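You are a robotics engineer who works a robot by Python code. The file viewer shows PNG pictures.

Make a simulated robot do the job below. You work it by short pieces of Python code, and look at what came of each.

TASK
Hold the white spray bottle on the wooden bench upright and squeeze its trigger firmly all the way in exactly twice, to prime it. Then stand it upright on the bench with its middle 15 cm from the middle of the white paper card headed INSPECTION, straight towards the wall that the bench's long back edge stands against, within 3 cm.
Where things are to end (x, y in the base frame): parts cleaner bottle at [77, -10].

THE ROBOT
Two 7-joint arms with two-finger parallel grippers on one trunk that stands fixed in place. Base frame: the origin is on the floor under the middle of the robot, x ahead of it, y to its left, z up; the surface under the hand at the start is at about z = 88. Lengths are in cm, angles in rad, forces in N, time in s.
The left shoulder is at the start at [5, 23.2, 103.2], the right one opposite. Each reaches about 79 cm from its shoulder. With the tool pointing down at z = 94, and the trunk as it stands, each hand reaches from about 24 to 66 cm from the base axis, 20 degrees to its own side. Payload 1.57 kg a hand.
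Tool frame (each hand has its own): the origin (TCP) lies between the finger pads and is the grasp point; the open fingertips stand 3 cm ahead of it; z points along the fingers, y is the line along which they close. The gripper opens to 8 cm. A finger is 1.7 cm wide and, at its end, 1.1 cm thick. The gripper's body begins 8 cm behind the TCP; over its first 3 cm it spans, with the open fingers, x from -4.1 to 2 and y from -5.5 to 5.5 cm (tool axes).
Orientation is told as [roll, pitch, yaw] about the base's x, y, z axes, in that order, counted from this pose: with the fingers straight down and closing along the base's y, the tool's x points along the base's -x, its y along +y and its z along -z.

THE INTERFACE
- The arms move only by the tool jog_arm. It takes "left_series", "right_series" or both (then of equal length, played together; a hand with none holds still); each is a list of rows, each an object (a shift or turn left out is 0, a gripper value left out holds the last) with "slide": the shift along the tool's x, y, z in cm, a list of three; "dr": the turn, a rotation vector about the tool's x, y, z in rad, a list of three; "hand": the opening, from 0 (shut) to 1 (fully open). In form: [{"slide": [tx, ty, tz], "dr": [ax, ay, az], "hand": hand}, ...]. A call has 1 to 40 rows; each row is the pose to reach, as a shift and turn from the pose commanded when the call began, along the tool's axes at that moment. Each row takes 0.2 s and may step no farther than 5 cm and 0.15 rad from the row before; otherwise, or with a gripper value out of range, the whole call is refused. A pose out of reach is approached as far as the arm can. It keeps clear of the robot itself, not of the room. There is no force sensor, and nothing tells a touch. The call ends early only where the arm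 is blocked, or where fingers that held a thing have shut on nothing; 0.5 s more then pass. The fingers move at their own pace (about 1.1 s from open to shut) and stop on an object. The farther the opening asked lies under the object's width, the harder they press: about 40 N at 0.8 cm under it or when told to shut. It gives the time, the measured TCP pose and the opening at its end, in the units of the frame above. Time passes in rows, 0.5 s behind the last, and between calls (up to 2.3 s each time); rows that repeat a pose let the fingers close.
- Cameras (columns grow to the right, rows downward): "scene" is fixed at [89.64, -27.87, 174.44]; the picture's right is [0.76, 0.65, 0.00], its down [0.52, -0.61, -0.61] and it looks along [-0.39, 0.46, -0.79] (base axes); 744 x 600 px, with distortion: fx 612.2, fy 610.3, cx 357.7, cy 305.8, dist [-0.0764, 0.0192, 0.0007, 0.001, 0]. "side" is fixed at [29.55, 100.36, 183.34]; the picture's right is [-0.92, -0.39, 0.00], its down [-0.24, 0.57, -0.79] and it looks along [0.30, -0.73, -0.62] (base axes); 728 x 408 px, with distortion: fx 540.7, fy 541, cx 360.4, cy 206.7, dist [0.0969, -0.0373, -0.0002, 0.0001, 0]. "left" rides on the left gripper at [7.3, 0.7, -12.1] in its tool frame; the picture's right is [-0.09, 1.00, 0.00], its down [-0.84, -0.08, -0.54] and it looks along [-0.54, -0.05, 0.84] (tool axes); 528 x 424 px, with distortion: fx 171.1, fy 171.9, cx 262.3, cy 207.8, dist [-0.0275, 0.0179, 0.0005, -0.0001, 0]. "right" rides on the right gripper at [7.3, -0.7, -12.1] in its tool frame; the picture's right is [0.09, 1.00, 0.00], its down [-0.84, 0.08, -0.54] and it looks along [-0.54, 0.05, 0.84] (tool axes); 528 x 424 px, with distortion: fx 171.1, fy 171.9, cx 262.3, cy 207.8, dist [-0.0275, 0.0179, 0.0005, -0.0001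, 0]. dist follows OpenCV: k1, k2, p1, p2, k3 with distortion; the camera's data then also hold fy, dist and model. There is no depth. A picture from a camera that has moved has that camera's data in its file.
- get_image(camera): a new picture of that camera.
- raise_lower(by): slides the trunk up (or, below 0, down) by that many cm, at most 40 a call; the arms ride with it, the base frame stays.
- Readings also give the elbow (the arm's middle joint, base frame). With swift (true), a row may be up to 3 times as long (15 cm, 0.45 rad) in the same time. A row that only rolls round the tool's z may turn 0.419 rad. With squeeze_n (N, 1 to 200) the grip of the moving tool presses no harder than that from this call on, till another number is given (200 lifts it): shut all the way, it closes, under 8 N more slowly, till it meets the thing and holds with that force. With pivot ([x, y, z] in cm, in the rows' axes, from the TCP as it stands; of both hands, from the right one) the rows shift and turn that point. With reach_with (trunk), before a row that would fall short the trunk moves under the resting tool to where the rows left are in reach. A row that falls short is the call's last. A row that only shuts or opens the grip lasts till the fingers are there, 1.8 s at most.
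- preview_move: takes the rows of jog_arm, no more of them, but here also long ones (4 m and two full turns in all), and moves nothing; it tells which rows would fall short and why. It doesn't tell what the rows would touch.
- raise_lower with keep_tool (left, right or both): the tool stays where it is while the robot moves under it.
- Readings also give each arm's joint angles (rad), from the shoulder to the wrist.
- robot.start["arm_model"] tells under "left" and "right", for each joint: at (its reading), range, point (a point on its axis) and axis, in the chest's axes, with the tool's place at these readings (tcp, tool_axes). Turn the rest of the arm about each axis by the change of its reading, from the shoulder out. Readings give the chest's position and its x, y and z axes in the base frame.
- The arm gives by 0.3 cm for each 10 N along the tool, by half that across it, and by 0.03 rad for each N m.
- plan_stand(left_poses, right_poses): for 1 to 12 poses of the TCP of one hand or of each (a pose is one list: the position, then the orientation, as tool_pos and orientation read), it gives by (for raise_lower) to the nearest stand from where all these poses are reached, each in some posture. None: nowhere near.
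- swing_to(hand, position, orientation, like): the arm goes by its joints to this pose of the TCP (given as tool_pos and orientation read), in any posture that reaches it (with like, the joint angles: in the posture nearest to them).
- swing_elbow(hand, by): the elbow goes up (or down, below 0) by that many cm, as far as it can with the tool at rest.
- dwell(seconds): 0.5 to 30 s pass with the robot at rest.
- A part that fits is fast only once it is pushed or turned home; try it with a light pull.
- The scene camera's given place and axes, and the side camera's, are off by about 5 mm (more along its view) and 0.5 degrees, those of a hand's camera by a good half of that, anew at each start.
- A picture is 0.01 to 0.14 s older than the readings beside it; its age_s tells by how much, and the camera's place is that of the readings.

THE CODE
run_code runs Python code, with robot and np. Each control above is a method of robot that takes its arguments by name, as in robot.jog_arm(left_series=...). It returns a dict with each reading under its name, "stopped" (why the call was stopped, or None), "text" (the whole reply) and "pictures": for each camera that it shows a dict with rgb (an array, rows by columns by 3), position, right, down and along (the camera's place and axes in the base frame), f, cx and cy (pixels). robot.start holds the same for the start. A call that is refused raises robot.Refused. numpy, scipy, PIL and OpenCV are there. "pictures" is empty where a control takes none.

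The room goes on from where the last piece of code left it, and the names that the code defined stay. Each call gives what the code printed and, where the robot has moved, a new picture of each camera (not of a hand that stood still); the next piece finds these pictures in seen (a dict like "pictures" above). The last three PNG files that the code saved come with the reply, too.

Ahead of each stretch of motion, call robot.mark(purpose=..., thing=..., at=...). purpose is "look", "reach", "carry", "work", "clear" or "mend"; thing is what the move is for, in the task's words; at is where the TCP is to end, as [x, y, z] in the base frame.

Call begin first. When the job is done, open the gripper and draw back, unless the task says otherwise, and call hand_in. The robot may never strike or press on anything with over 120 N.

Request:
begin()

```text
The code runs in /workdir/runs/start0.
time_s: 0.0
left_tool_pos: [35.79, 39.37, 120.26]
left_orientation: [0.001, -0.004, -0.001]
left_grip_width: 8.0
left_joint angles: [-0.152, 2.56, 0.375, 1.098, 2.471, -2.011, 0.024]
left_elbow: [10.74, 38.72, 127.8]
right_tool_pos: [44.32, -6.25, 115.14]
right_orientation: [0.001, 0.0, 0.001]
right_grip_width: 8.0
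right_joint angles: [2.314, 0.113, -1.676, 0.887, -0.958, 2.011, -2.269]
right_elbow: [26.68, -24.83, 123.0]
trunk travel left (down, up): [-20.0, 24.2]
chest position: [0.07, 0.12, 103.15]
chest axes: [[1.0, 0.0, 0.0], [0.0, 1.0, 0.0], [0.0, 0.0, 1.0]]
at 0 s; pictures: scene, right, left, side
```

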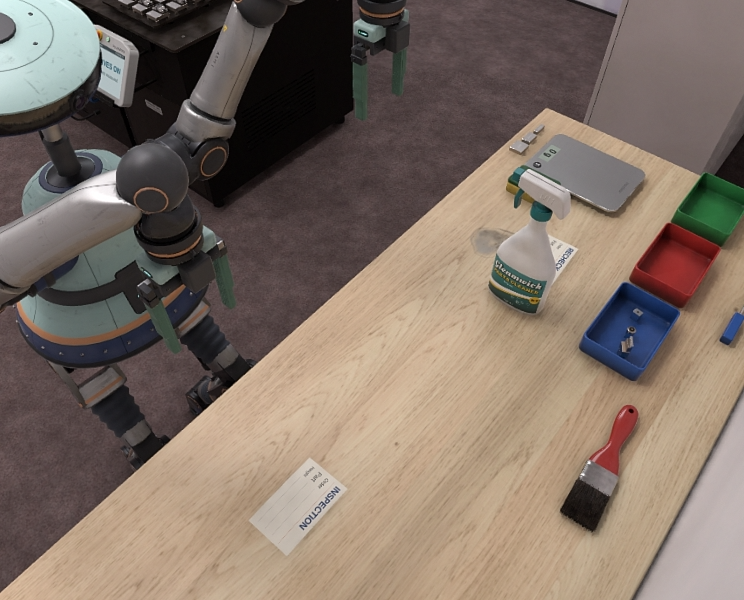

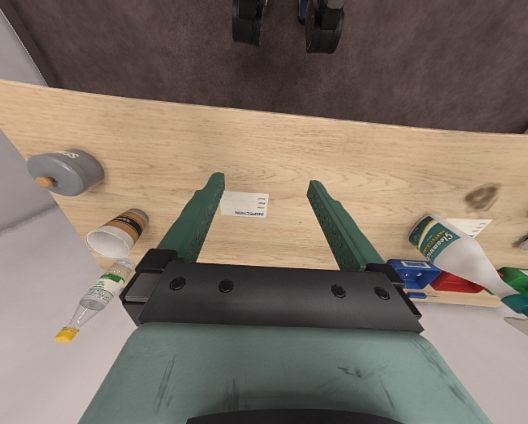

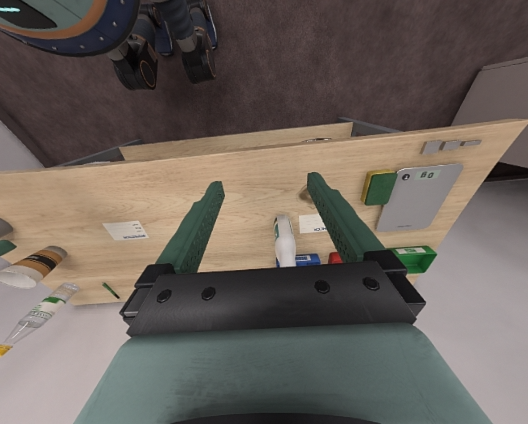

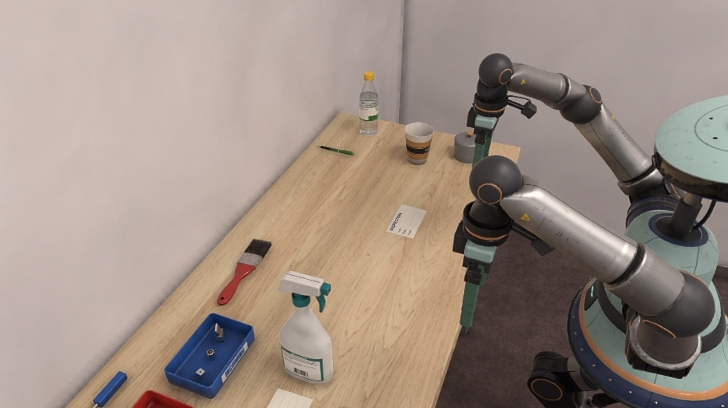

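```python
import cv2, json
from PIL import Image
S=robot.start
print(S.keys())
for k,v in S['pictures'].items():
    print(k,{a:(b if a!='rgb' else b.shape) for a,b in v.items()})
print(json.dumps(S['arm_model'],default=lambda o:o.tolist())[:4000])
def crop(p,box,s,name):
    im=Image.fromarray(p['rgb']).crop(box); im=im.resize((im.width*s,im.height*s),Image.BICUBIC); im.save(name)
P0=S['pictures']
crop(P0['scene'],(460,140,620,330),6,'a.png')
crop(P0['side'],(250,255,370,400),7,'b.png')
crop(P0['right'],(390,180,528,340),6,'c.png')
```

```text
dict_keys(['stopped', 'text', 'time_s', 'left_tool_pos', 'left_orientation', 'left_grip_width', 'left_joint angles', 'left_elbow', 'right_tool_pos', 'right_orientation', 'right_grip_width', 'right_joint angles', 'right_elbow', 'trunk travel left (down, up)', 'chest position', 'chest axes', 'pictures', 'arm_model'])
scene {'position': array([ 89.64, -27.87, 174.44]), 'right': array([0.7614, 0.6483, 0.    ]), 'down': array([ 0.5154, -0.6052, -0.6067]), 'along': array([-0.3933,  0.4619, -0.7949]), 'f': 612.2, 'cx': 357.7, 'cy': 305.8, 'fy': 610.3, 'dist': array([-0.0764,  0.0192,  0.0007,  0.001 ,  0.    ]), 'model': 'radial', 'age_s': 0.103, 'rgb': (600, 744, 3)}
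right {'position': array([ 36.97,  -6.94, 127.29]), 'right': array([-0.0932,  0.9957, -0.0014]), 'down': array([0.8359, 0.079 , 0.5432]), 'along': array([ 0.541 ,  0.0494, -0.8396]), 'f': 171.1, 'cx': 262.3, 'cy': 207.8, 'fy': 171.9, 'dist': array([-0.0275,  0.0179,  0.0005, -0.0001,  0.    ]), 'model': 'radial', 'age_s': 0.025, 'rgb': (424, 528, 3)}
left {'position': array([ 28.55,  40.17, 132.43]), 'right': array([9.260e-02, 9.957e-01, 8.000e-04]), 'down': array([ 0.8352, -0.0782,  0.5443]), 'along': array([ 0.542 , -0.0497, -0.8389]), 'f': 171.1, 'cx': 262.3, 'cy': 207.8, 'fy': 171.9, 'dist': array([-0.0275,  0.0179,  0.0005, -0.0001,  0.    ]), 'model': 'radial', 'age_s': 0.027, 'rgb': (424, 528, 3)}
side {'position': array([ 29.55, 100.36, 183.34]), 'right': array([-0.9222, -0.3867,  0.    ]), 'down': array([-0.238 ,  0.5676, -0.7882]), 'along': array([ 0.3048, -0.7268, -0.6155]), 'f': 540.7, 'cx': 360.4, 'cy': 206.7, 'fy': 541.0, 'dist': array([ 0.0969, -0.0373, -0.0002,  0.0001,  0.    ]), 'model': 'radial', 'age_s': 0.127, 'rgb': (408, 728, 3)}
{"left": {"at": [-0.15167, 2.56005, 0.37437, 1.09746, 2.47226, -2.0101, 0.02409], "range": [[-1.15192, 2.96706], [-0.40143, 2.56563], [-2.56563, 2.56563], [0.03491, 2.51327], [-2.86234, 2.86234], [-2.00713, 2.00713], [-3.00197, 3.00197]], "point": [[5.0, 16.77, 0.0], [5.0, 23.21, 0.0], [6.11, 28.06, 7.3], [10.62, 38.78, 24.44], [18.21, 39.84, 29.77], [35.72, 39.42, 38.06], [35.74, 39.42, 32.56]], "axis": [[0.0, -1.0, 0.0], [0.9885, 0.0, -0.151], [-0.1262, -0.5493, -0.826], [0.2843, 0.7777, -0.5606], [-0.9034, 0.0216, -0.4282], [-0.0238, -0.9997, -0.0001], [-0.0033, 0.0, 1.0]], "slides": [false, false, false, false, false, false, false], "tcp": [35.79, 39.42, 17.06], "tool_axes": [[-1.0, -0.0003, -0.0033], [-0.0003, 1.0, 0.0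], [0.0033, 0.0, -1.0]]}, "right": {"at": [2.31413, 0.11414, -1.67482, 0.88593, -0.95801, 2.00992, -2.26875], "range": [[-1.15192, 2.96706], [-0.40143, 2.56563], [-2.56563, 2.56563], [0.03491, 2.51327], [-2.86234, 2.86234], [-2.00713, 2.00713], [-3.00197, 3.00197]], "point": [[5.0, -16.77, 0.0], [5.0, -23.21, 0.0], [11.46, -24.22, 5.94], [26.85, -24.59, 19.8], [33.09, -19.69, 24.72], [44.36, -6.26, 32.97], [44.37, -6.26, 27.47]], "axis": [[0.0, -1.0, 0.0], [0.6768, 0.0, -0.7362], [0.7314, -0.114, 0.6724], [-0.6644, 0.1032, 0.7402], [0.5817, 0.6932, 0.4255], [-0.766, 0.6429, -0.0002], [0.0004, 0.0001, -1.0]], "slides": [false, false, false, false, false, false, false], "tcp": [44.37, -6.26, 11.97], "tool_axes": [[-1.0, 0.0002, -0.0004], [0.0002, 1.0, 0.0001], [0.0004, 0.0001, -1.0]]}}
at 0 s; pictures: a.png, b.png, c.png
```

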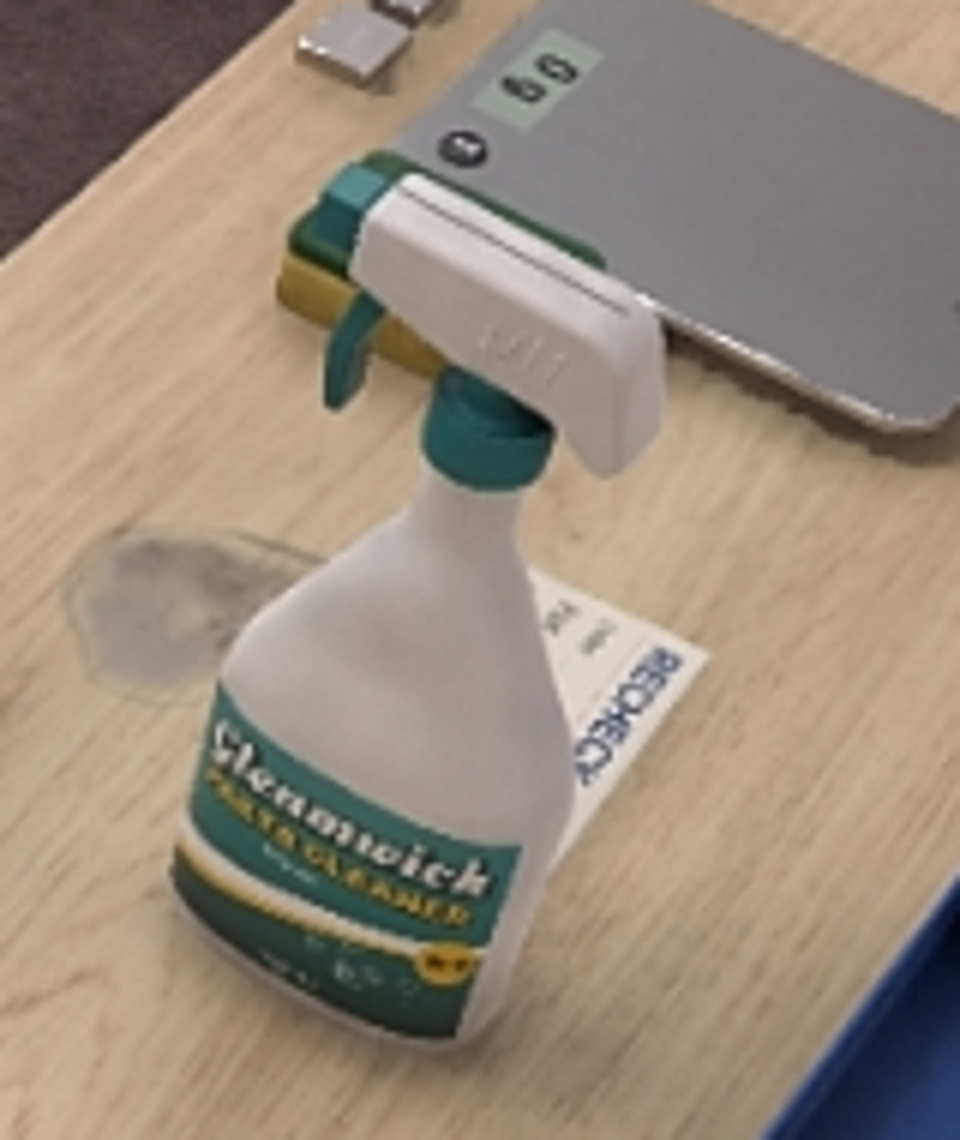

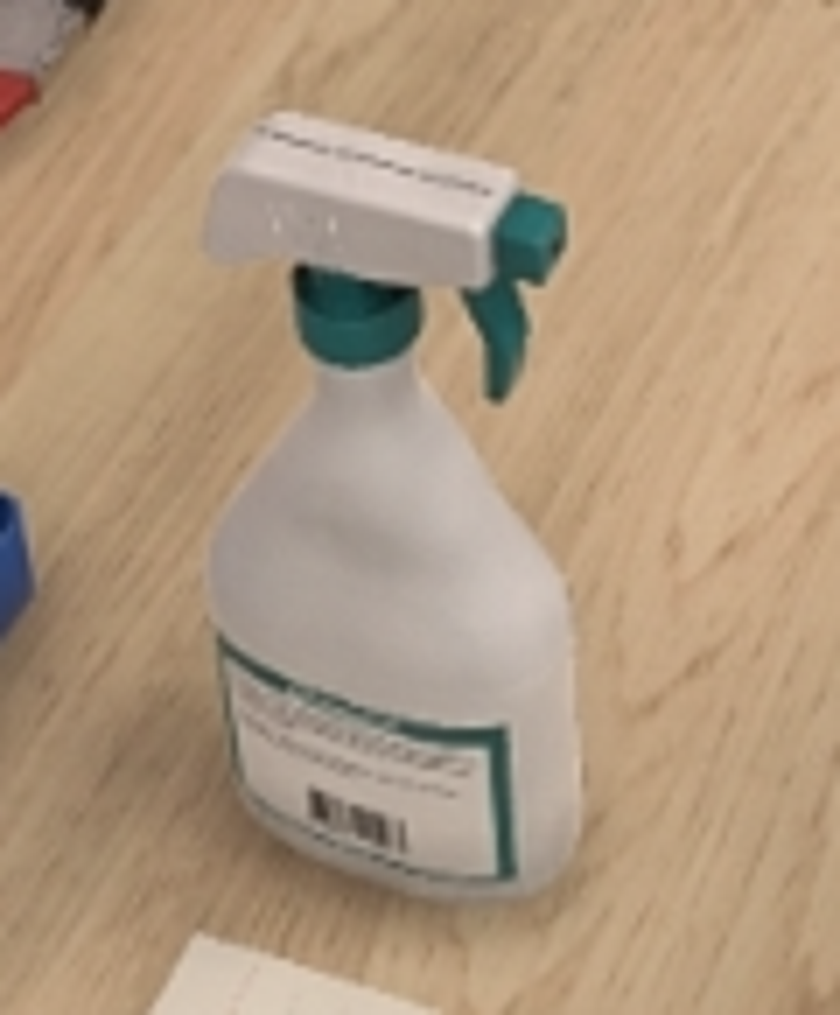

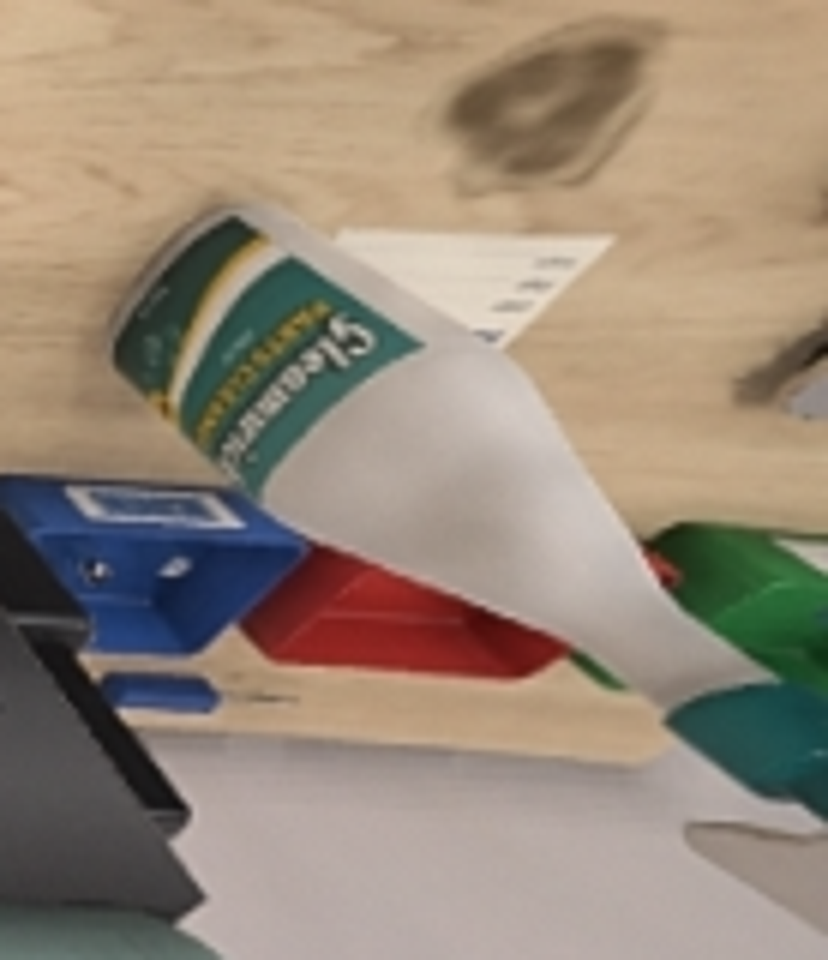

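```python
def K(p): return np.array([[p['f'],0,p['cx']],[0,p.get('fy',p['f']),p['cy']],[0,0,1.]])
def Rm(p): return np.array([p['right'],p['down'],p['along']])
def ray(p,uv):
    n=cv2.undistortPointsIter(np.array([[uv]],float),K(p),np.array(p['dist']),None,None,(3,100,1e-9))[0,0]
    d=Rm(p).T@np.array([n[0],n[1],1.]); return np.array(p['position'],float),d/np.linalg.norm(d)
def proj(p,X):
    X=np.atleast_2d(np.array(X,float)); c=(X-p['position'])@Rm(p).T
    return cv2.projectPoints(c,np.zeros(3),np.zeros(3),K(p),np.array(p['dist']))[0][:,0]
def tri(obs):
    A=np.zeros((3,3));b=np.zeros(3);rs=[]
    for p,uv in obs:
        o,d=ray(p,uv);M=np.eye(3)-np.outer(d,d);A+=M;b+=M@o;rs.append((o,M))
    X=np.linalg.solve(A,b);return X.round(2),[round(float(np.linalg.norm(M@(X-o))),2) for o,M in rs]
def onz(p,uv,z):
    o,d=ray(p,uv);return (o+d*(z-o[2])/d[2]).round(2)
def cp(box,s,uv): return (box[0]+(uv[0]+.5)/s-.5, box[1]+(uv[1]+.5)/s-.5)
crop(P0['scene'],(235,445,365,570),7,'a.png')
crop(P0['side'],(370,190,440,250),12,'b.png')
crop(P0['left'],(240,180,350,290),8,'c.png')
```

```text
at 0 s; pictures: a.png, b.png, c.png
```

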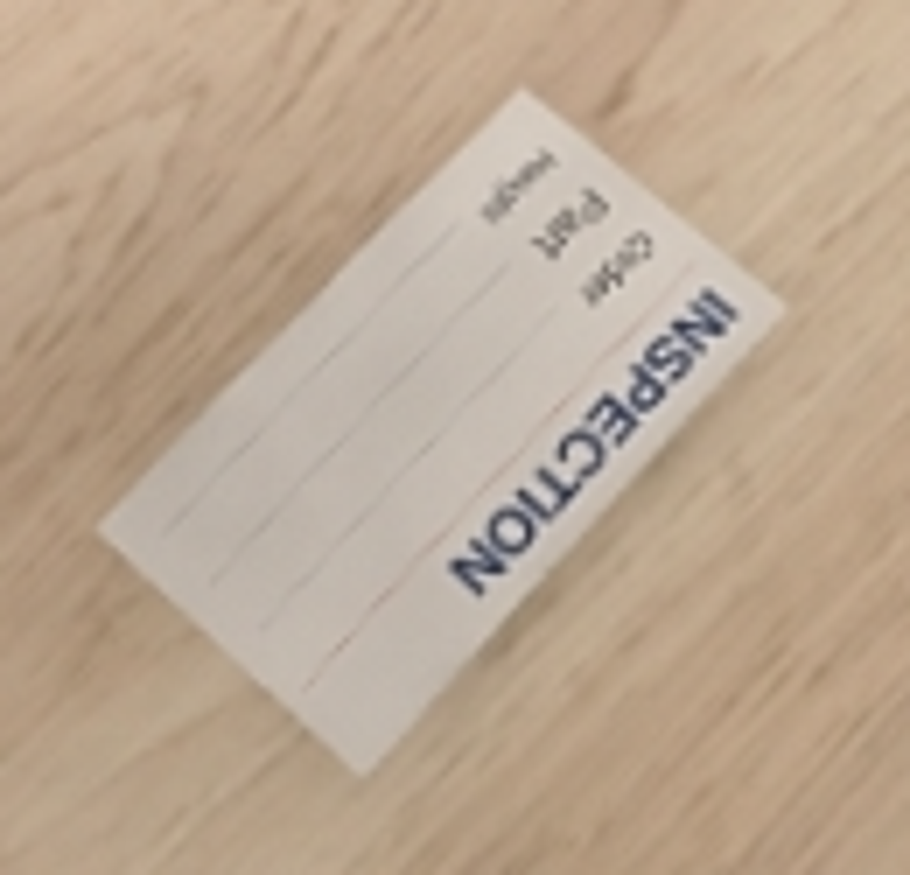

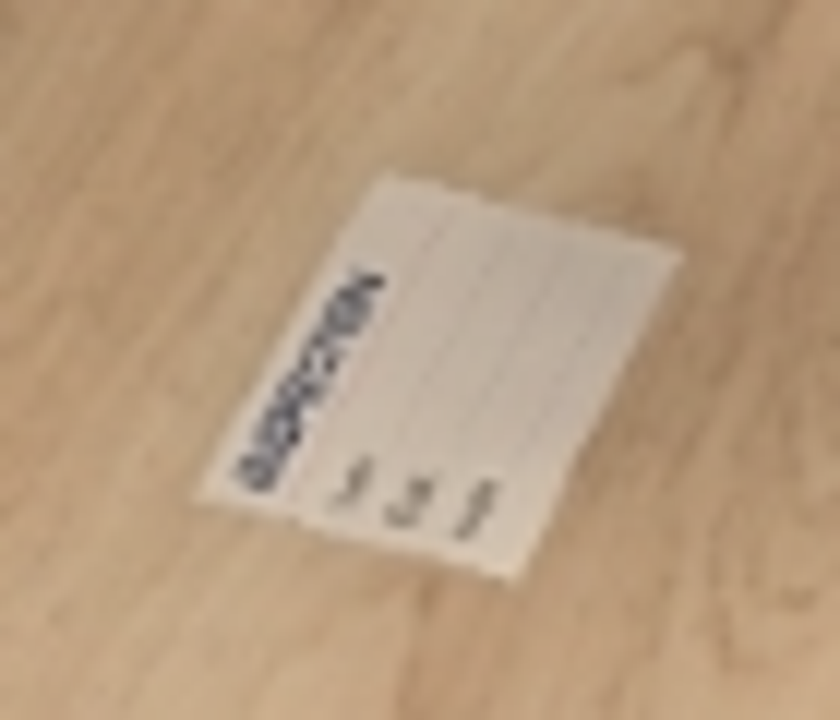

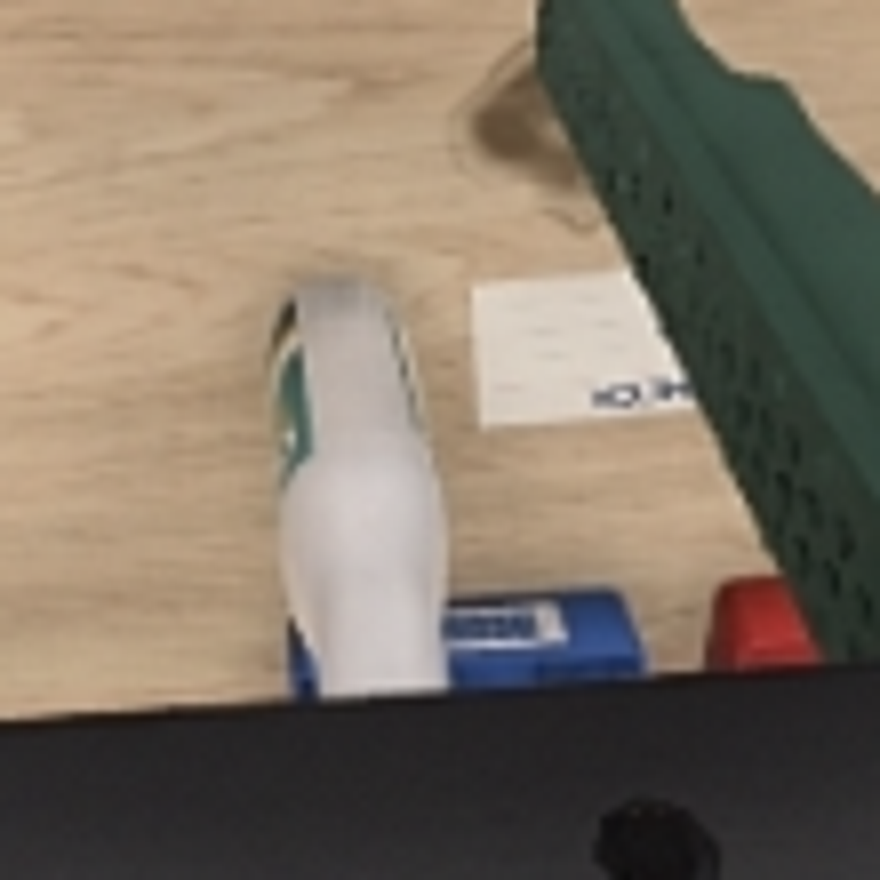

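```python
sc,sd=P0['scene'],P0['side']
bs=(235,445);bd=(370,190)
cs=[(523,85),(788,307),(363,778),(96,529)]
cd=[(517,584),(193,498),(385,174),(686,251)]
C=[]
for a,b in zip(cs,cd):
    r=tri([(sc,cp(bs,7,a)),(sd,cp(bd,12,b))]);C.append(r[0]);print(r,onz(sc,cp(bs,7,a),88),onz(sd,cp(bd,12,b),88))
print(np.mean(C,0))
for n in ['left','right']: print(n,proj(P0[n],C).round(1).tolist())
bs=(460,140);bd=(250,255)
for n,a,b in [('trig tip',(335,408),(497,402)),('seam front',(398,187),(494,191)),('seam rear',(630,313),(256,129)),('nozzle top',(355,180),(535,208)),('collar',(487,440),(358,320)),('tail',(630,455),(225,245))]:
    print(n,tri([(sc,cp(bs,6,a)),(sd,cp(bd,7,b))]))
print('front edge',[onz(sc,u,88) for u in [(0,594),(250,370),(547,109)]])
print('back edge',[onz(sc,u,88) for u in [(632,598),(742,400)]],[onz(sd,u,88) for u in [(340,113),(67,405)]])
crop(P0['right'],(200,170,290,240),10,'a.png')
crop(P0['left'],(85,200,175,260),10,'b.png')
```

```text
(array([59.22, -4.41, 88.15]), [0.72, 0.72]) [59.86 -4.11 88.  ] [58.67 -5.03 88.  ]
(array([66.83, -4.44, 88.16]), [0.67, 0.67]) [67.41 -4.14 88.  ] [66.33 -4.99 88.  ]
(array([ 66.78, -17.11,  88.31]), [0.73, 0.73]) [ 67.38 -16.78  88.  ] [ 66.29 -17.96  88.  ]
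(array([ 59.26, -17.09,  88.23]), [0.72, 0.72]) [ 59.87 -16.78  88.  ] [ 58.76 -17.89  88.  ]
[ 63.0225 -10.7625  88.2125]
left [[136.4, 223.1], [146.9, 240.1], [112.6, 242.7], [99.9, 226.1]]
right [[264.2, 198.4], [261.5, 221.5], [216.9, 218.2], [215.6, 194.7]]
trig tip (array([ 62.29,  42.2 , 107.2 ]), [0.43, 0.43])
seam front (array([ 62.26,  42.03, 114.86]), [0.58, 0.58])
seam rear (array([ 68.9 ,  42.07, 114.55]), [0.5, 0.5])
nozzle top (array([ 61.18,  41.92, 114.56]), [0.57, 0.57])
collar (array([ 66.39,  42.2 , 108.62]), [0.54, 0.54])
tail (array([ 70.01,  42.42, 110.2 ]), [0.49, 0.49])
front edge [array([ 41.88, -46.11,  88.  ]), array([42.  ,  0.67, 88.  ]), array([42.78, 97.3 , 88.  ])]
back edge [array([106.37,   8.68,  88.  ]), array([107.11,  48.23,  88.  ])] [array([105.24, -60.78,  88.  ]), array([104.61,  66.06,  88.  ])]
at 0 s; pictures: a.png, b.png
```

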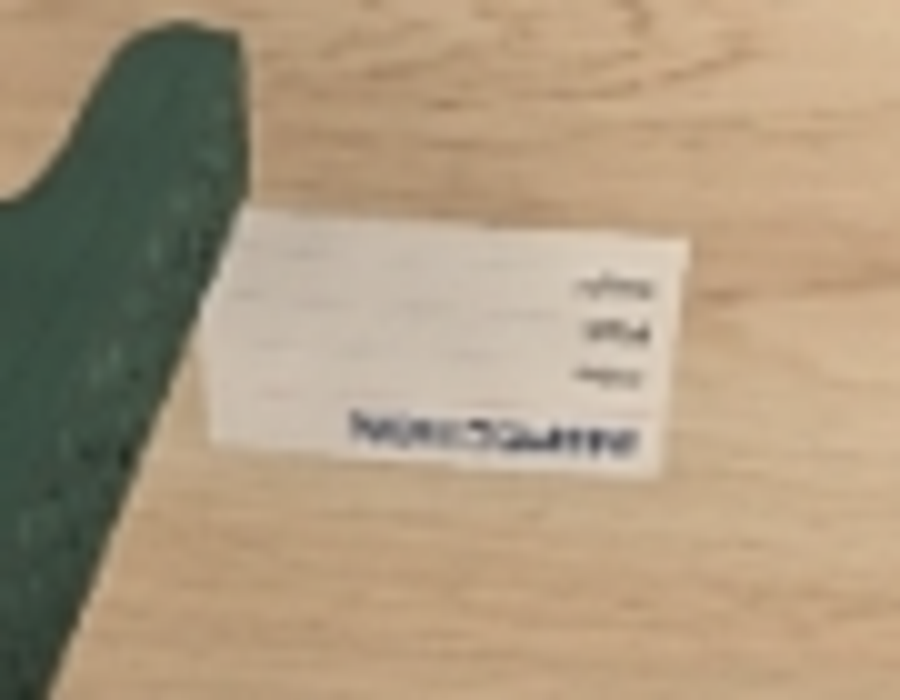

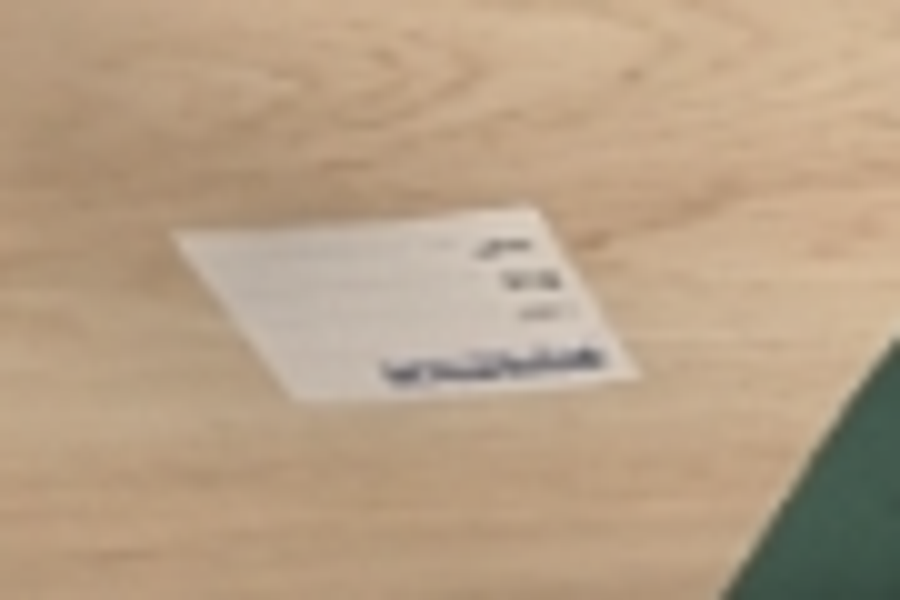

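```python
def ortho(p,z=88,x0=38,x1=110,y0=-65,y1=100,r=6):
    xs=np.arange(x0,x1,1/r);ys=np.arange(y0,y1,1/r)
    Y,X=np.meshgrid(ys,xs)
    pts=np.stack([X.ravel(),Y.ravel(),np.full(X.size,z)],1)
    uv=fproj(p,pts).astype(np.float32).reshape(X.shape+(2,))
    return cv2.remap(p['rgb'],uv[...,0],uv[...,1],cv2.INTER_CUBIC)
def fproj(p,X):
    c=(np.atleast_2d(X)-p['position'])@Rm(p).T
    zz=np.where(c[:,2]>1e-3,c[:,2],1e-3)
    x=c[:,0]/zz;y=c[:,1]/zz;k1,k2,p1,p2,k3=p['dist'];r2=x*x+y*y;f=1+k1*r2+k2*r2*r2
    xd=x*f+2*p1*x*y+p2*(r2+2*x*x);yd=y*f+p1*(r2+2*y*y)+2*p2*x*y
    return np.clip(np.stack([p['f']*xd+p['cx'],p['fy']*yd+p['cy']],1),-1e4,1e4)
O={k:ortho(v) for k,v in P0.items()}
Image.fromarray(np.vstack([O['scene'],O['side']])).save('a.png')
Image.fromarray(np.vstack([O['left'],O['right']])).save('b.png')
im=Image.new('RGB',(1400,700))
im.paste(Image.fromarray(sc['rgb']).crop((130,230,270,370)).resize((700,700),Image.BICUBIC),(0,0))
im.paste(Image.fromarray(sc['rgb']).crop((310,0,450,140)).resize((700,700),Image.BICUBIC),(700,0))
im.save('c.png')
from scipy.spatial.transform import Rotation as Rot
R0=np.diag([-1.,1,-1])
def RofO(o): return Rot.from_euler('xyz',o).as_matrix()@R0
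def OofR(R): return Rot.from_matrix(R@R0.T).as_euler('xyz')
for h in ['right','left']:
    R=RofO(S[h+'_orientation']);t=np.array(S[h+'_tool_pos'])
    pts=[t+R@np.array([0,s*4.55,3]) for s in (-1,1)]
    print(h,fproj(sc,np.array(pts)).round(1),fproj(sd,np.array(pts)).round(1))
```

```text
right [[168.6 338.9]
 [223.1 295.1]] [[484.  162.5]
 [475.  183.1]]
left [[355.5 109.6]
 [391.5  84.9]] [[478.5 287.6]
 [465.1 327.8]]
at 0 s; pictures: a.png, b.png, c.png
```

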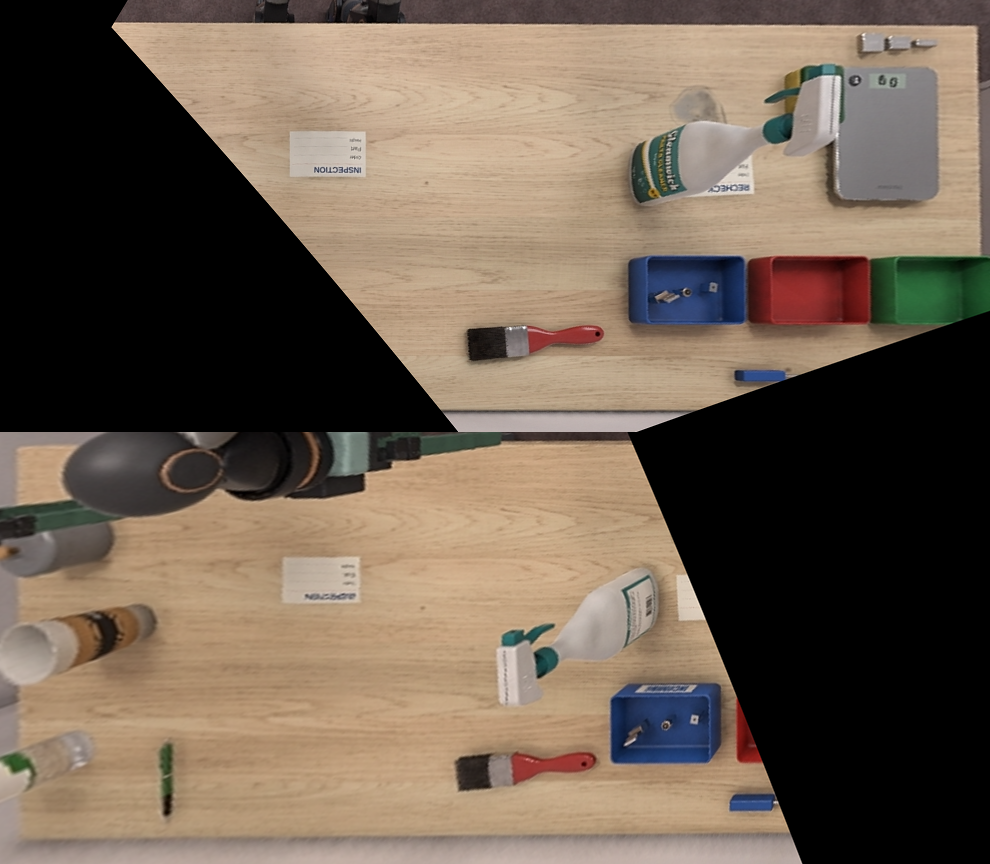

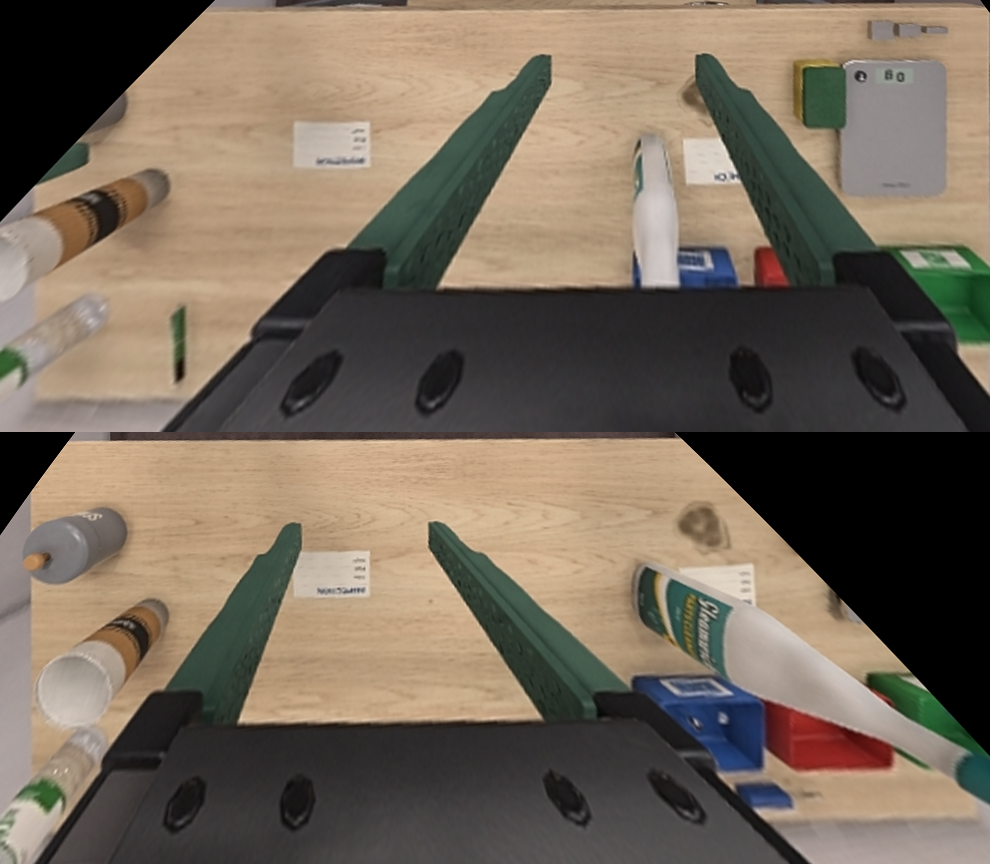

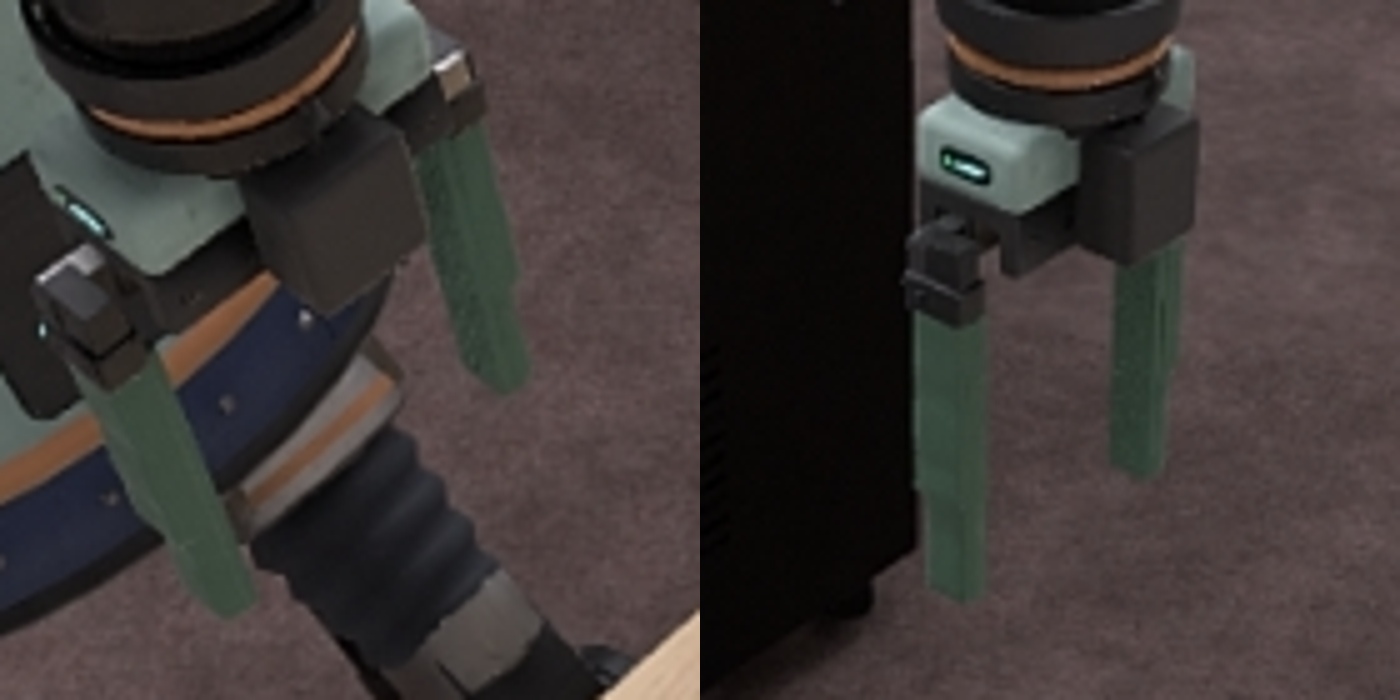

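```python
def hp(im):
    g=cv2.cvtColor(im,cv2.COLOR_RGB2GRAY).astype(np.float32)
    return cv2.GaussianBlur(g,(0,0),1.2)-cv2.GaussianBlur(g,(0,0),7)
def woodmask(im):
    hsv=cv2.cvtColor(im,cv2.COLOR_RGB2HSV)
    return (hsv[...,0]>8)&(hsv[...,0]<22)&(hsv[...,1]>40)&(hsv[...,1]<125)&(hsv[...,2]>120)
def matches(pa,pb,z=88,w=28,sr=18,thr=.6,step=40,grid=None):
    A,B=ortho(pa,z),ortho(pb,z);a,b=hp(A),hp(B);ma,mb=woodmask(A),woodmask(B);out={}
    for i in range(w+sr,a.shape[0]-w-sr,step):
        for j in range(w+sr,a.shape[1]-w-sr,step):
            if ma[i-w:i+w,j-w:j+w].mean()<.995 or mb[i-w-8:i+w+8,j-w-8:j+w+8].mean()<.99: continue
            r=cv2.matchTemplate(b[i-w-sr:i+w+sr,j-w-sr:j+w+sr],a[i-w:i+w,j-w:j+w],cv2.TM_CCOEFF_NORMED)
            _,m,_,(u,v)=cv2.minMaxLoc(r)
            if m<thr or u in(0,2*sr) or v in (0,2*sr): continue
            du=.5*(r[v,u-1]-r[v,u+1])/(r[v,u-1]-2*r[v,u]+r[v,u+1]);dv=.5*(r[v-1,u]-r[v+1,u])/(r[v-1,u]-2*r[v,u]+r[v+1,u])
            Xa=np.array([38+i/6,-65+j/6,z]);Xb=Xa+np.array([v+dv-sr,u+du-sr,0])/6
            out[(i,j)]=(fproj(pa,Xa)[0],fproj(pb,Xb)[0],Xa,Xb-Xa,m)
    return out
M={k:matches(sc,P0[k]) for k in ['side','left','right']}
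for k in M:
    print(k,len(M[k]))
    for key,v in list(M[k].items())[::3]: print('  ',v[2].round(0),v[3].round(2),round(v[4],2))
im=Image.new('RGB',(1400,700))
im.paste(Image.fromarray(sd['rgb']).crop((435,275,505,345)).resize((700,700),Image.BICUBIC),(0,0))
im.paste(Image.fromarray(P0['left']['rgb']).crop((195,140,335,280)).resize((700,700),Image.BICUBIC),(700,0))
im.save('c.png')
for h in ['left','right']:
    R=RofO(S[h+'_orientation']);t=np.array(S[h+'_tool_pos'])
    print(h,fproj(P0[h],np.array([t+R@np.array([x,s*4,3]) for s in (-1,1) for x in(-.85,.85)])).round(1))
```

```text
side 22
   [52.  3. 88.] [-1.35 -0.67  0.  ] 0.89
   [52. 23. 88.] [-1.53 -0.31  0.  ] 0.96
   [59.  3. 88.] [-1.27 -0.66  0.  ] 0.95
   [59. 23. 88.] [-1.44 -0.34  0.  ] 0.95
   [66.  9. 88.] [-1.21 -0.64  0.  ] 0.94
   [72.  3. 88.] [-1.11 -0.67  0.  ] 0.95
   [79.  3. 88.] [-1.04 -0.66  0.  ] 0.95
   [86.  9. 88.] [-1.04 -0.55  0.  ] 0.96
left 11
   [ 52. -24.  88.] [-1.61  0.63  0.  ] 0.79
   [52. -4. 88.] [-1.79  0.78  0.  ] 0.9
   [52. 43. 88.] [-2.24  1.21  0.  ] 0.88
   [79. 23. 88.] [-1.98  1.01  0.  ] 0.81
right 11
   [52. -4. 88.] [-2.22  0.69  0.  ] 0.92
   [52. 36. 88.] [-2.63  0.61  0.  ] 0.95
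   [72. -4. 88.] [-2.03  0.72  0.  ] 0.73
   [79.  3. 88.] [-2.27  0.63  0.  ] 0.89
left [[222.5 196.7]
 [218.7 181.3]
 [301.9 190.3]
 [302.4 174.1]]
right [[221.8 191.3]
 [221.1 175.2]
 [300.9 197.9]
 [304.7 182.5]]
at 0 s; pictures: c.png
```

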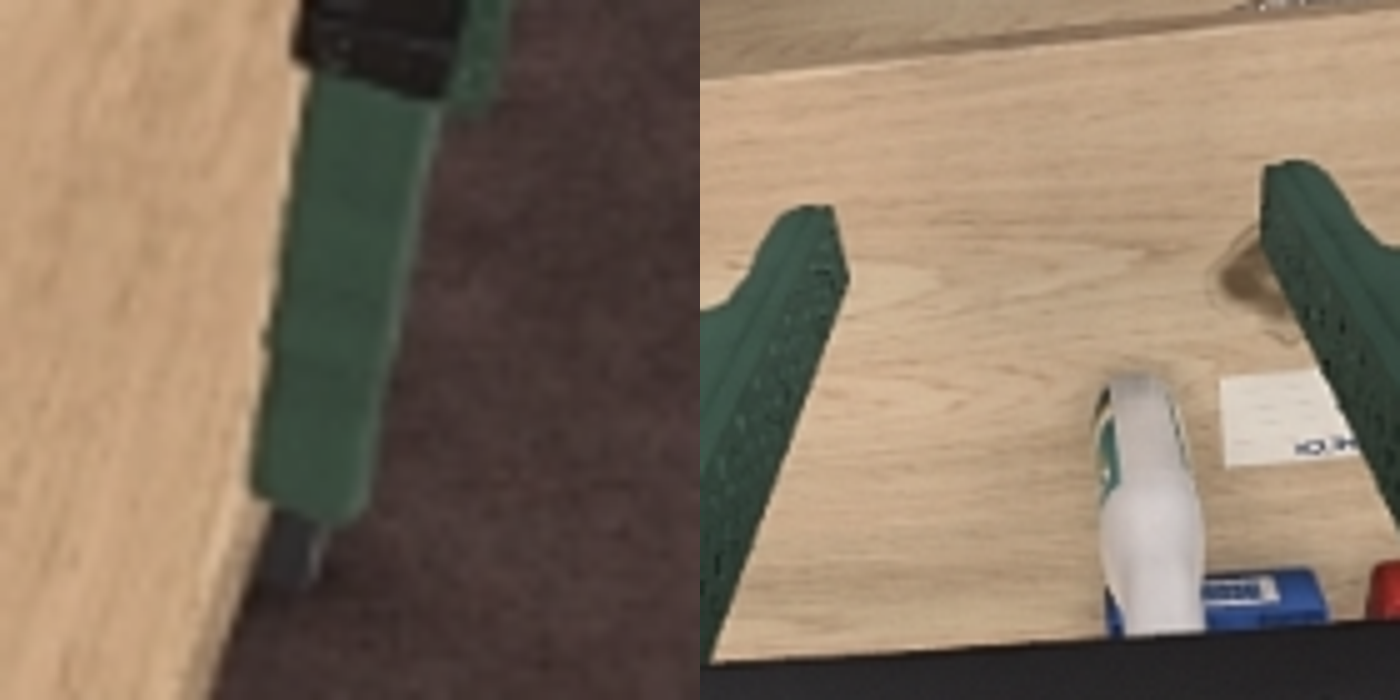

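```python
im=Image.new('RGB',(1400,1000))
for r_,(h) in enumerate(['left','right']):
    im.paste(Image.fromarray(P0[h]['rgb']).crop((200,165,235,200)).resize((490,490),Image.BICUBIC),(0,500*r_))
    im.paste(Image.fromarray(P0[h]['rgb']).crop((295,165,330,200)).resize((490,490),Image.BICUBIC),(700,500*r_))
im.save('c.png')
```

```text
at 0 s; pictures: c.png
```

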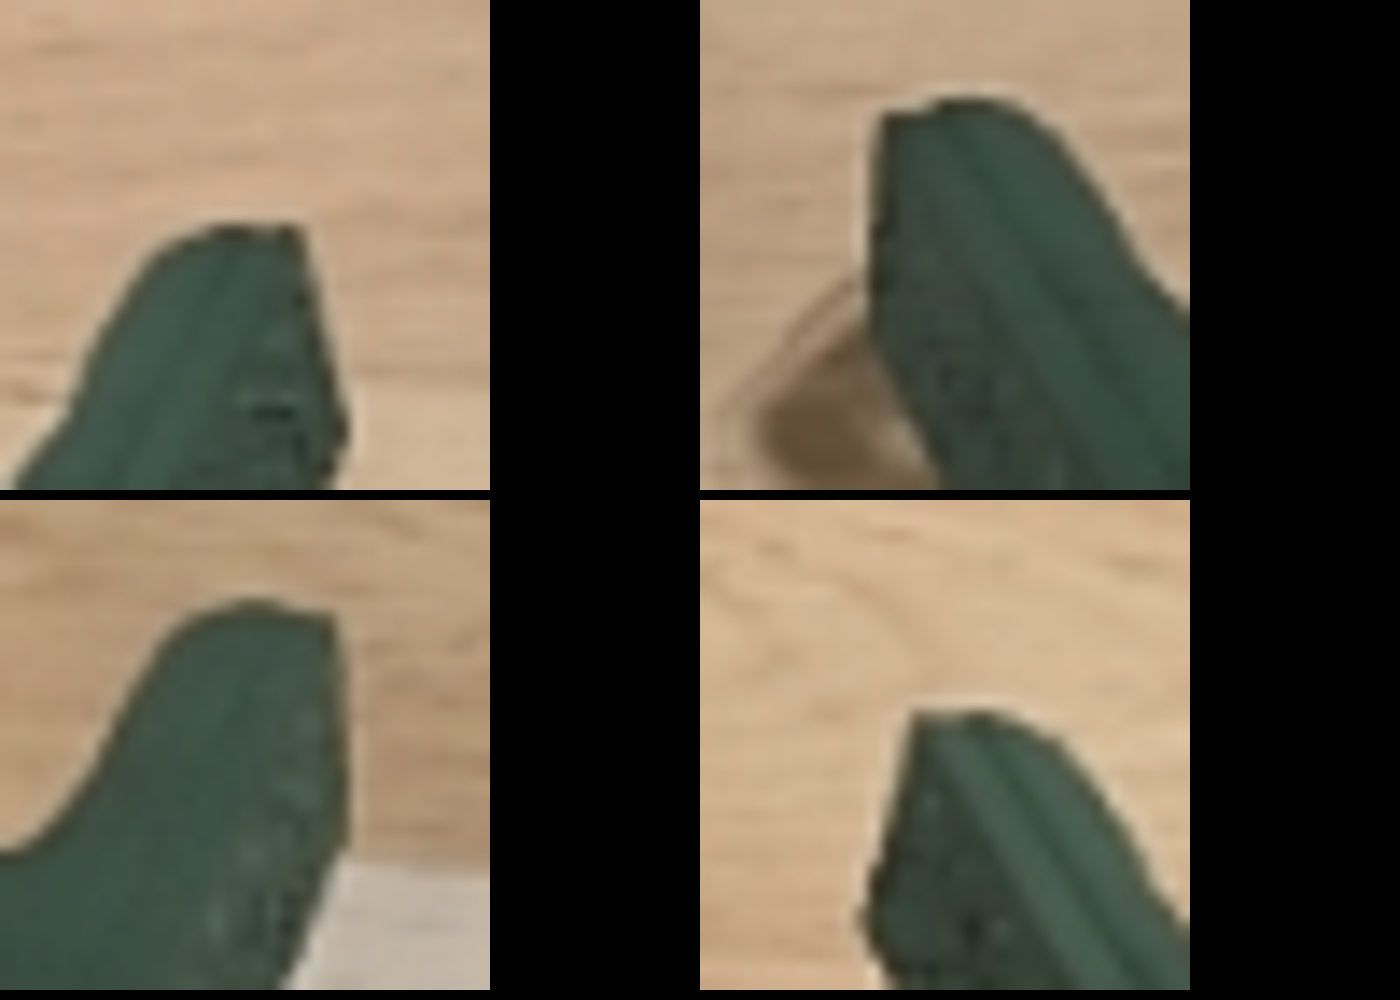

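```python
from scipy.optimize import least_squares
names=['scene','side','left','right']
def adj(p,d):
    q=dict(p);R=Rm(p);q['position']=np.array(p['position'])+R.T@d[:3]
    R2=Rot.from_rotvec(d[3:6]).as_matrix().T@R
    q['right'],q['down'],q['along']=R2;return q
M={k:matches(sc,P0[k],step=30,thr=.72,sr=22) for k in ['side','left','right']}
tracks={}
for k in M:
    for key,v in M[k].items():
        tracks.setdefault(key,{'scene':v[0]})[k]=v[1]
tracks=list(tracks.values())
cl=[(537,205),(644,380),(296,402),(170,231)];cr=[(691,239),(661,480),(211,442),None]
for i in range(4):
    t={'scene':cp((235,445),7,cs[i]),'side':cp((370,190),12,cd[i]),'left':cp((85,200),10,cl[i])}
    if cr[i]: t['right']=cp((200,170),10,cr[i])
    tracks.append(t)
free=[{'scene':cp((460,140),6,a),'side':cp((250,255),7,b)} for a,b in [((398,187),(494,191)),((630,313),(256,129))]]
ft={'left':[((1,-1),cp((200,165),14,(303,226))),((-1,-1),cp((200,165),14,(351,432))),((1,1),cp((295,165),14,(178,113))),((-1,1),cp((295,165),14,(168,325)))],
    'right':[((1,-1),cp((200,165),14,(339,114))),((-1,-1),cp((200,165),14,(351,325))),((1,1),cp((295,165),14,(213,210))),((-1,1),cp((295,165),14,(161,420)))]}
ext=[('scene','right',-1,cp((130,230),5,(228,603))),('scene','right',1,cp((130,230),5,(504,381))),('scene','left',-1,cp((310,0),5,(257,593))),('scene','left',1,cp((310,0),5,(440,470))),('side','left',1,cp((435,275),10,(312,500)))]
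TP={h:(np.array(S[h+'_tool_pos']),RofO(S[h+'_orientation'])) for h in ['left','right']}
def nrm(p,uv): return np.append(cv2.undistortPointsIter(np.array([[uv]],float),K(p),np.array(p['dist']),None,None,(3,100,1e-9))[0,0],1)
X0=np.array([onz(sc,t['scene'],88)[:2] for t in tracks]);F0=np.array([tri([(P0[k],v) for k,v in t.items()])[0] for t in free])
idx={k:[i for i,t in enumerate(tracks) if k in t] for k in names};UV={k:np.array([tracks[i][k] for i in idx[k]]) for k in names}
def res(x):
    D={k:x[6*i:6*i+6] for i,k in enumerate(names)};cam={k:adj(P0[k],D[k]) for k in names}
    z,oy,hg,tz,hw=x[24:29];F=x[29:35].reshape(2,3);X=np.c_[x[35:].reshape(-1,2),np.full(len(tracks),z)]
    r=[]
    for k in names:
        s=.55 if k in('left','right') else 1
        r+=list(D[k][:3]/(np.array([.4,.4,.7])*s))+list(D[k][3:]/(.008*s))
        r+=list((fproj(cam[k],X[idx[k]])-UV[k]).ravel()/.4)
    for f,t in zip(F,free):
        for k in t: r+=list((fproj(cam[k],f)[0]-t[k])/.7)
    for h in ft:
        for (a,b),uv in ft[h]: r+=list((fproj(cam[h],TP[h][0]+TP[h][1]@np.array([a*hw,oy+b*hg,tz]))[0]-uv)/.7)
    for k,h,b,uv in ext: r+=list((fproj(cam[k],TP[h][0]+TP[h][1]@np.array([0,oy+b*(hg+.5),tz]))[0]-uv)/1.2)
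    r+=[(z-88)/1,oy/.2,(hg-4)/.1,(tz-3)/.3,(hw-.8)/.1]
    return np.array(r)
x0=np.r_[np.zeros(24),88,0,4,3,.8,F0.ravel(),X0.ravel()]
sol=least_squares(res,x0,loss='soft_l1',f_scale=2)
x=sol.x;DD={k:x[6*i:6*i+6] for i,k in enumerate(names)}
for k in names: print(k,DD[k][:3].round(2),np.degrees(DD[k][3:]).round(2))
print(x[24:35].round(2),np.sqrt(np.mean(sol.fun**2)),len(tracks));print(sol.fun[-31:].round(1))
print('card',x[-8:].reshape(4,2).round(2),x[-8:].reshape(4,2).mean(0))
def cal(pics): return {k:adj(v,DD[k]) for k,v in pics.items() if k in DD}
C0=cal(P0)
```

```text
scene [-0.29 -0.41  0.49] [ 0.61 -0.35  0.12]
side [-0.04  0.11 -0.25] [-0.37  0.05  0.22]
left [-0.12  0.02  0.06] [-0.14 -0.03  0.26]
right [-0.23  0.2   0.1 ] [-0.14  0.19  0.37]
[ 87.98   0.22   4.13   3.16   0.8   61.19  43.01 115.15  67.81  43.03
 114.8 ] 0.3200118584483029 54
[ 0.  -0.3  0.2 -0.4 -0.2  0.1 -0.2  0.4  0.2 -0.1 -0.3  0.3 -0.2  0.2
 -0.3 -0.3 -0.2 -0.7 -0.1 -1.2  0.2  0.3  0.1 -0.2 -1.3  0.  -0.   1.1
  1.3  0.5  0. ]
card [[ 58.07  -3.44]
 [ 65.7   -3.47]
 [ 65.65 -16.18]
 [ 58.09 -16.16]] [61.87794156 -9.81049949]
at 0 s; pictures: none, as the robot has not moved
```

```python
from PIL import ImageDraw
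def plane(p,o,eu,ev,ur,vr,r=30,step=1):
    us=np.arange(ur[0],ur[1],1/r);vs=np.arange(vr[1],vr[0],-1/r)
    U,V=np.meshgrid(us,vs);pts=np.array(o)+U.reshape(-1,1)*np.array(eu)+V.reshape(-1,1)*np.array(ev)
    uv=fproj(p,pts).astype(np.float32).reshape(U.shape+(2,))
    im=Image.fromarray(cv2.remap(p['rgb'],uv[...,0],uv[...,1],cv2.INTER_CUBIC));d=ImageDraw.Draw(im,'RGBA')
    for u in range(int(np.ceil(ur[0])),int(ur[1])+1,step):
        d.line([((u-ur[0])*r,0),((u-ur[0])*r,im.height)],fill=(255,0,0,60));d.text(((u-ur[0])*r+2,0),str(u),fill=(0,0,255))
    for v in range(int(np.ceil(vr[0])),int(vr[1])+1,step):
        d.line([(0,(vr[1]-v)*r),(im.width,(vr[1]-v)*r)],fill=(255,0,0,60));d.text((0,(vr[1]-v)*r),str(v),fill=(0,0,255))
    return im
def hcat(ims,name):
    W=sum(i.width for i in ims);im=Image.new('RGB',(W,max(i.height for i in ims)));x=0
    for i in ims: im.paste(i,(x,0));x+=i.width
    im.save(name)
hcat([plane(C0[k],[0,43.02,0],[1,0,0],[0,0,1],(57,73),(85,118)) for k in ['scene','side','right']],'a.png')
hcat([plane(C0[k],[65.3,0,0],[0,1,0],[0,0,1],(36,50),(85,118)) for k in ['left']],'b.png')
hcat([plane(C0[k],[0,43.02,0],[1,0,0],[0,0,1],(58,71),(103,117),55) for k in ['scene','side']],'c.png')
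```

```text
at 0 s; pictures: a.png, b.png, c.png
```

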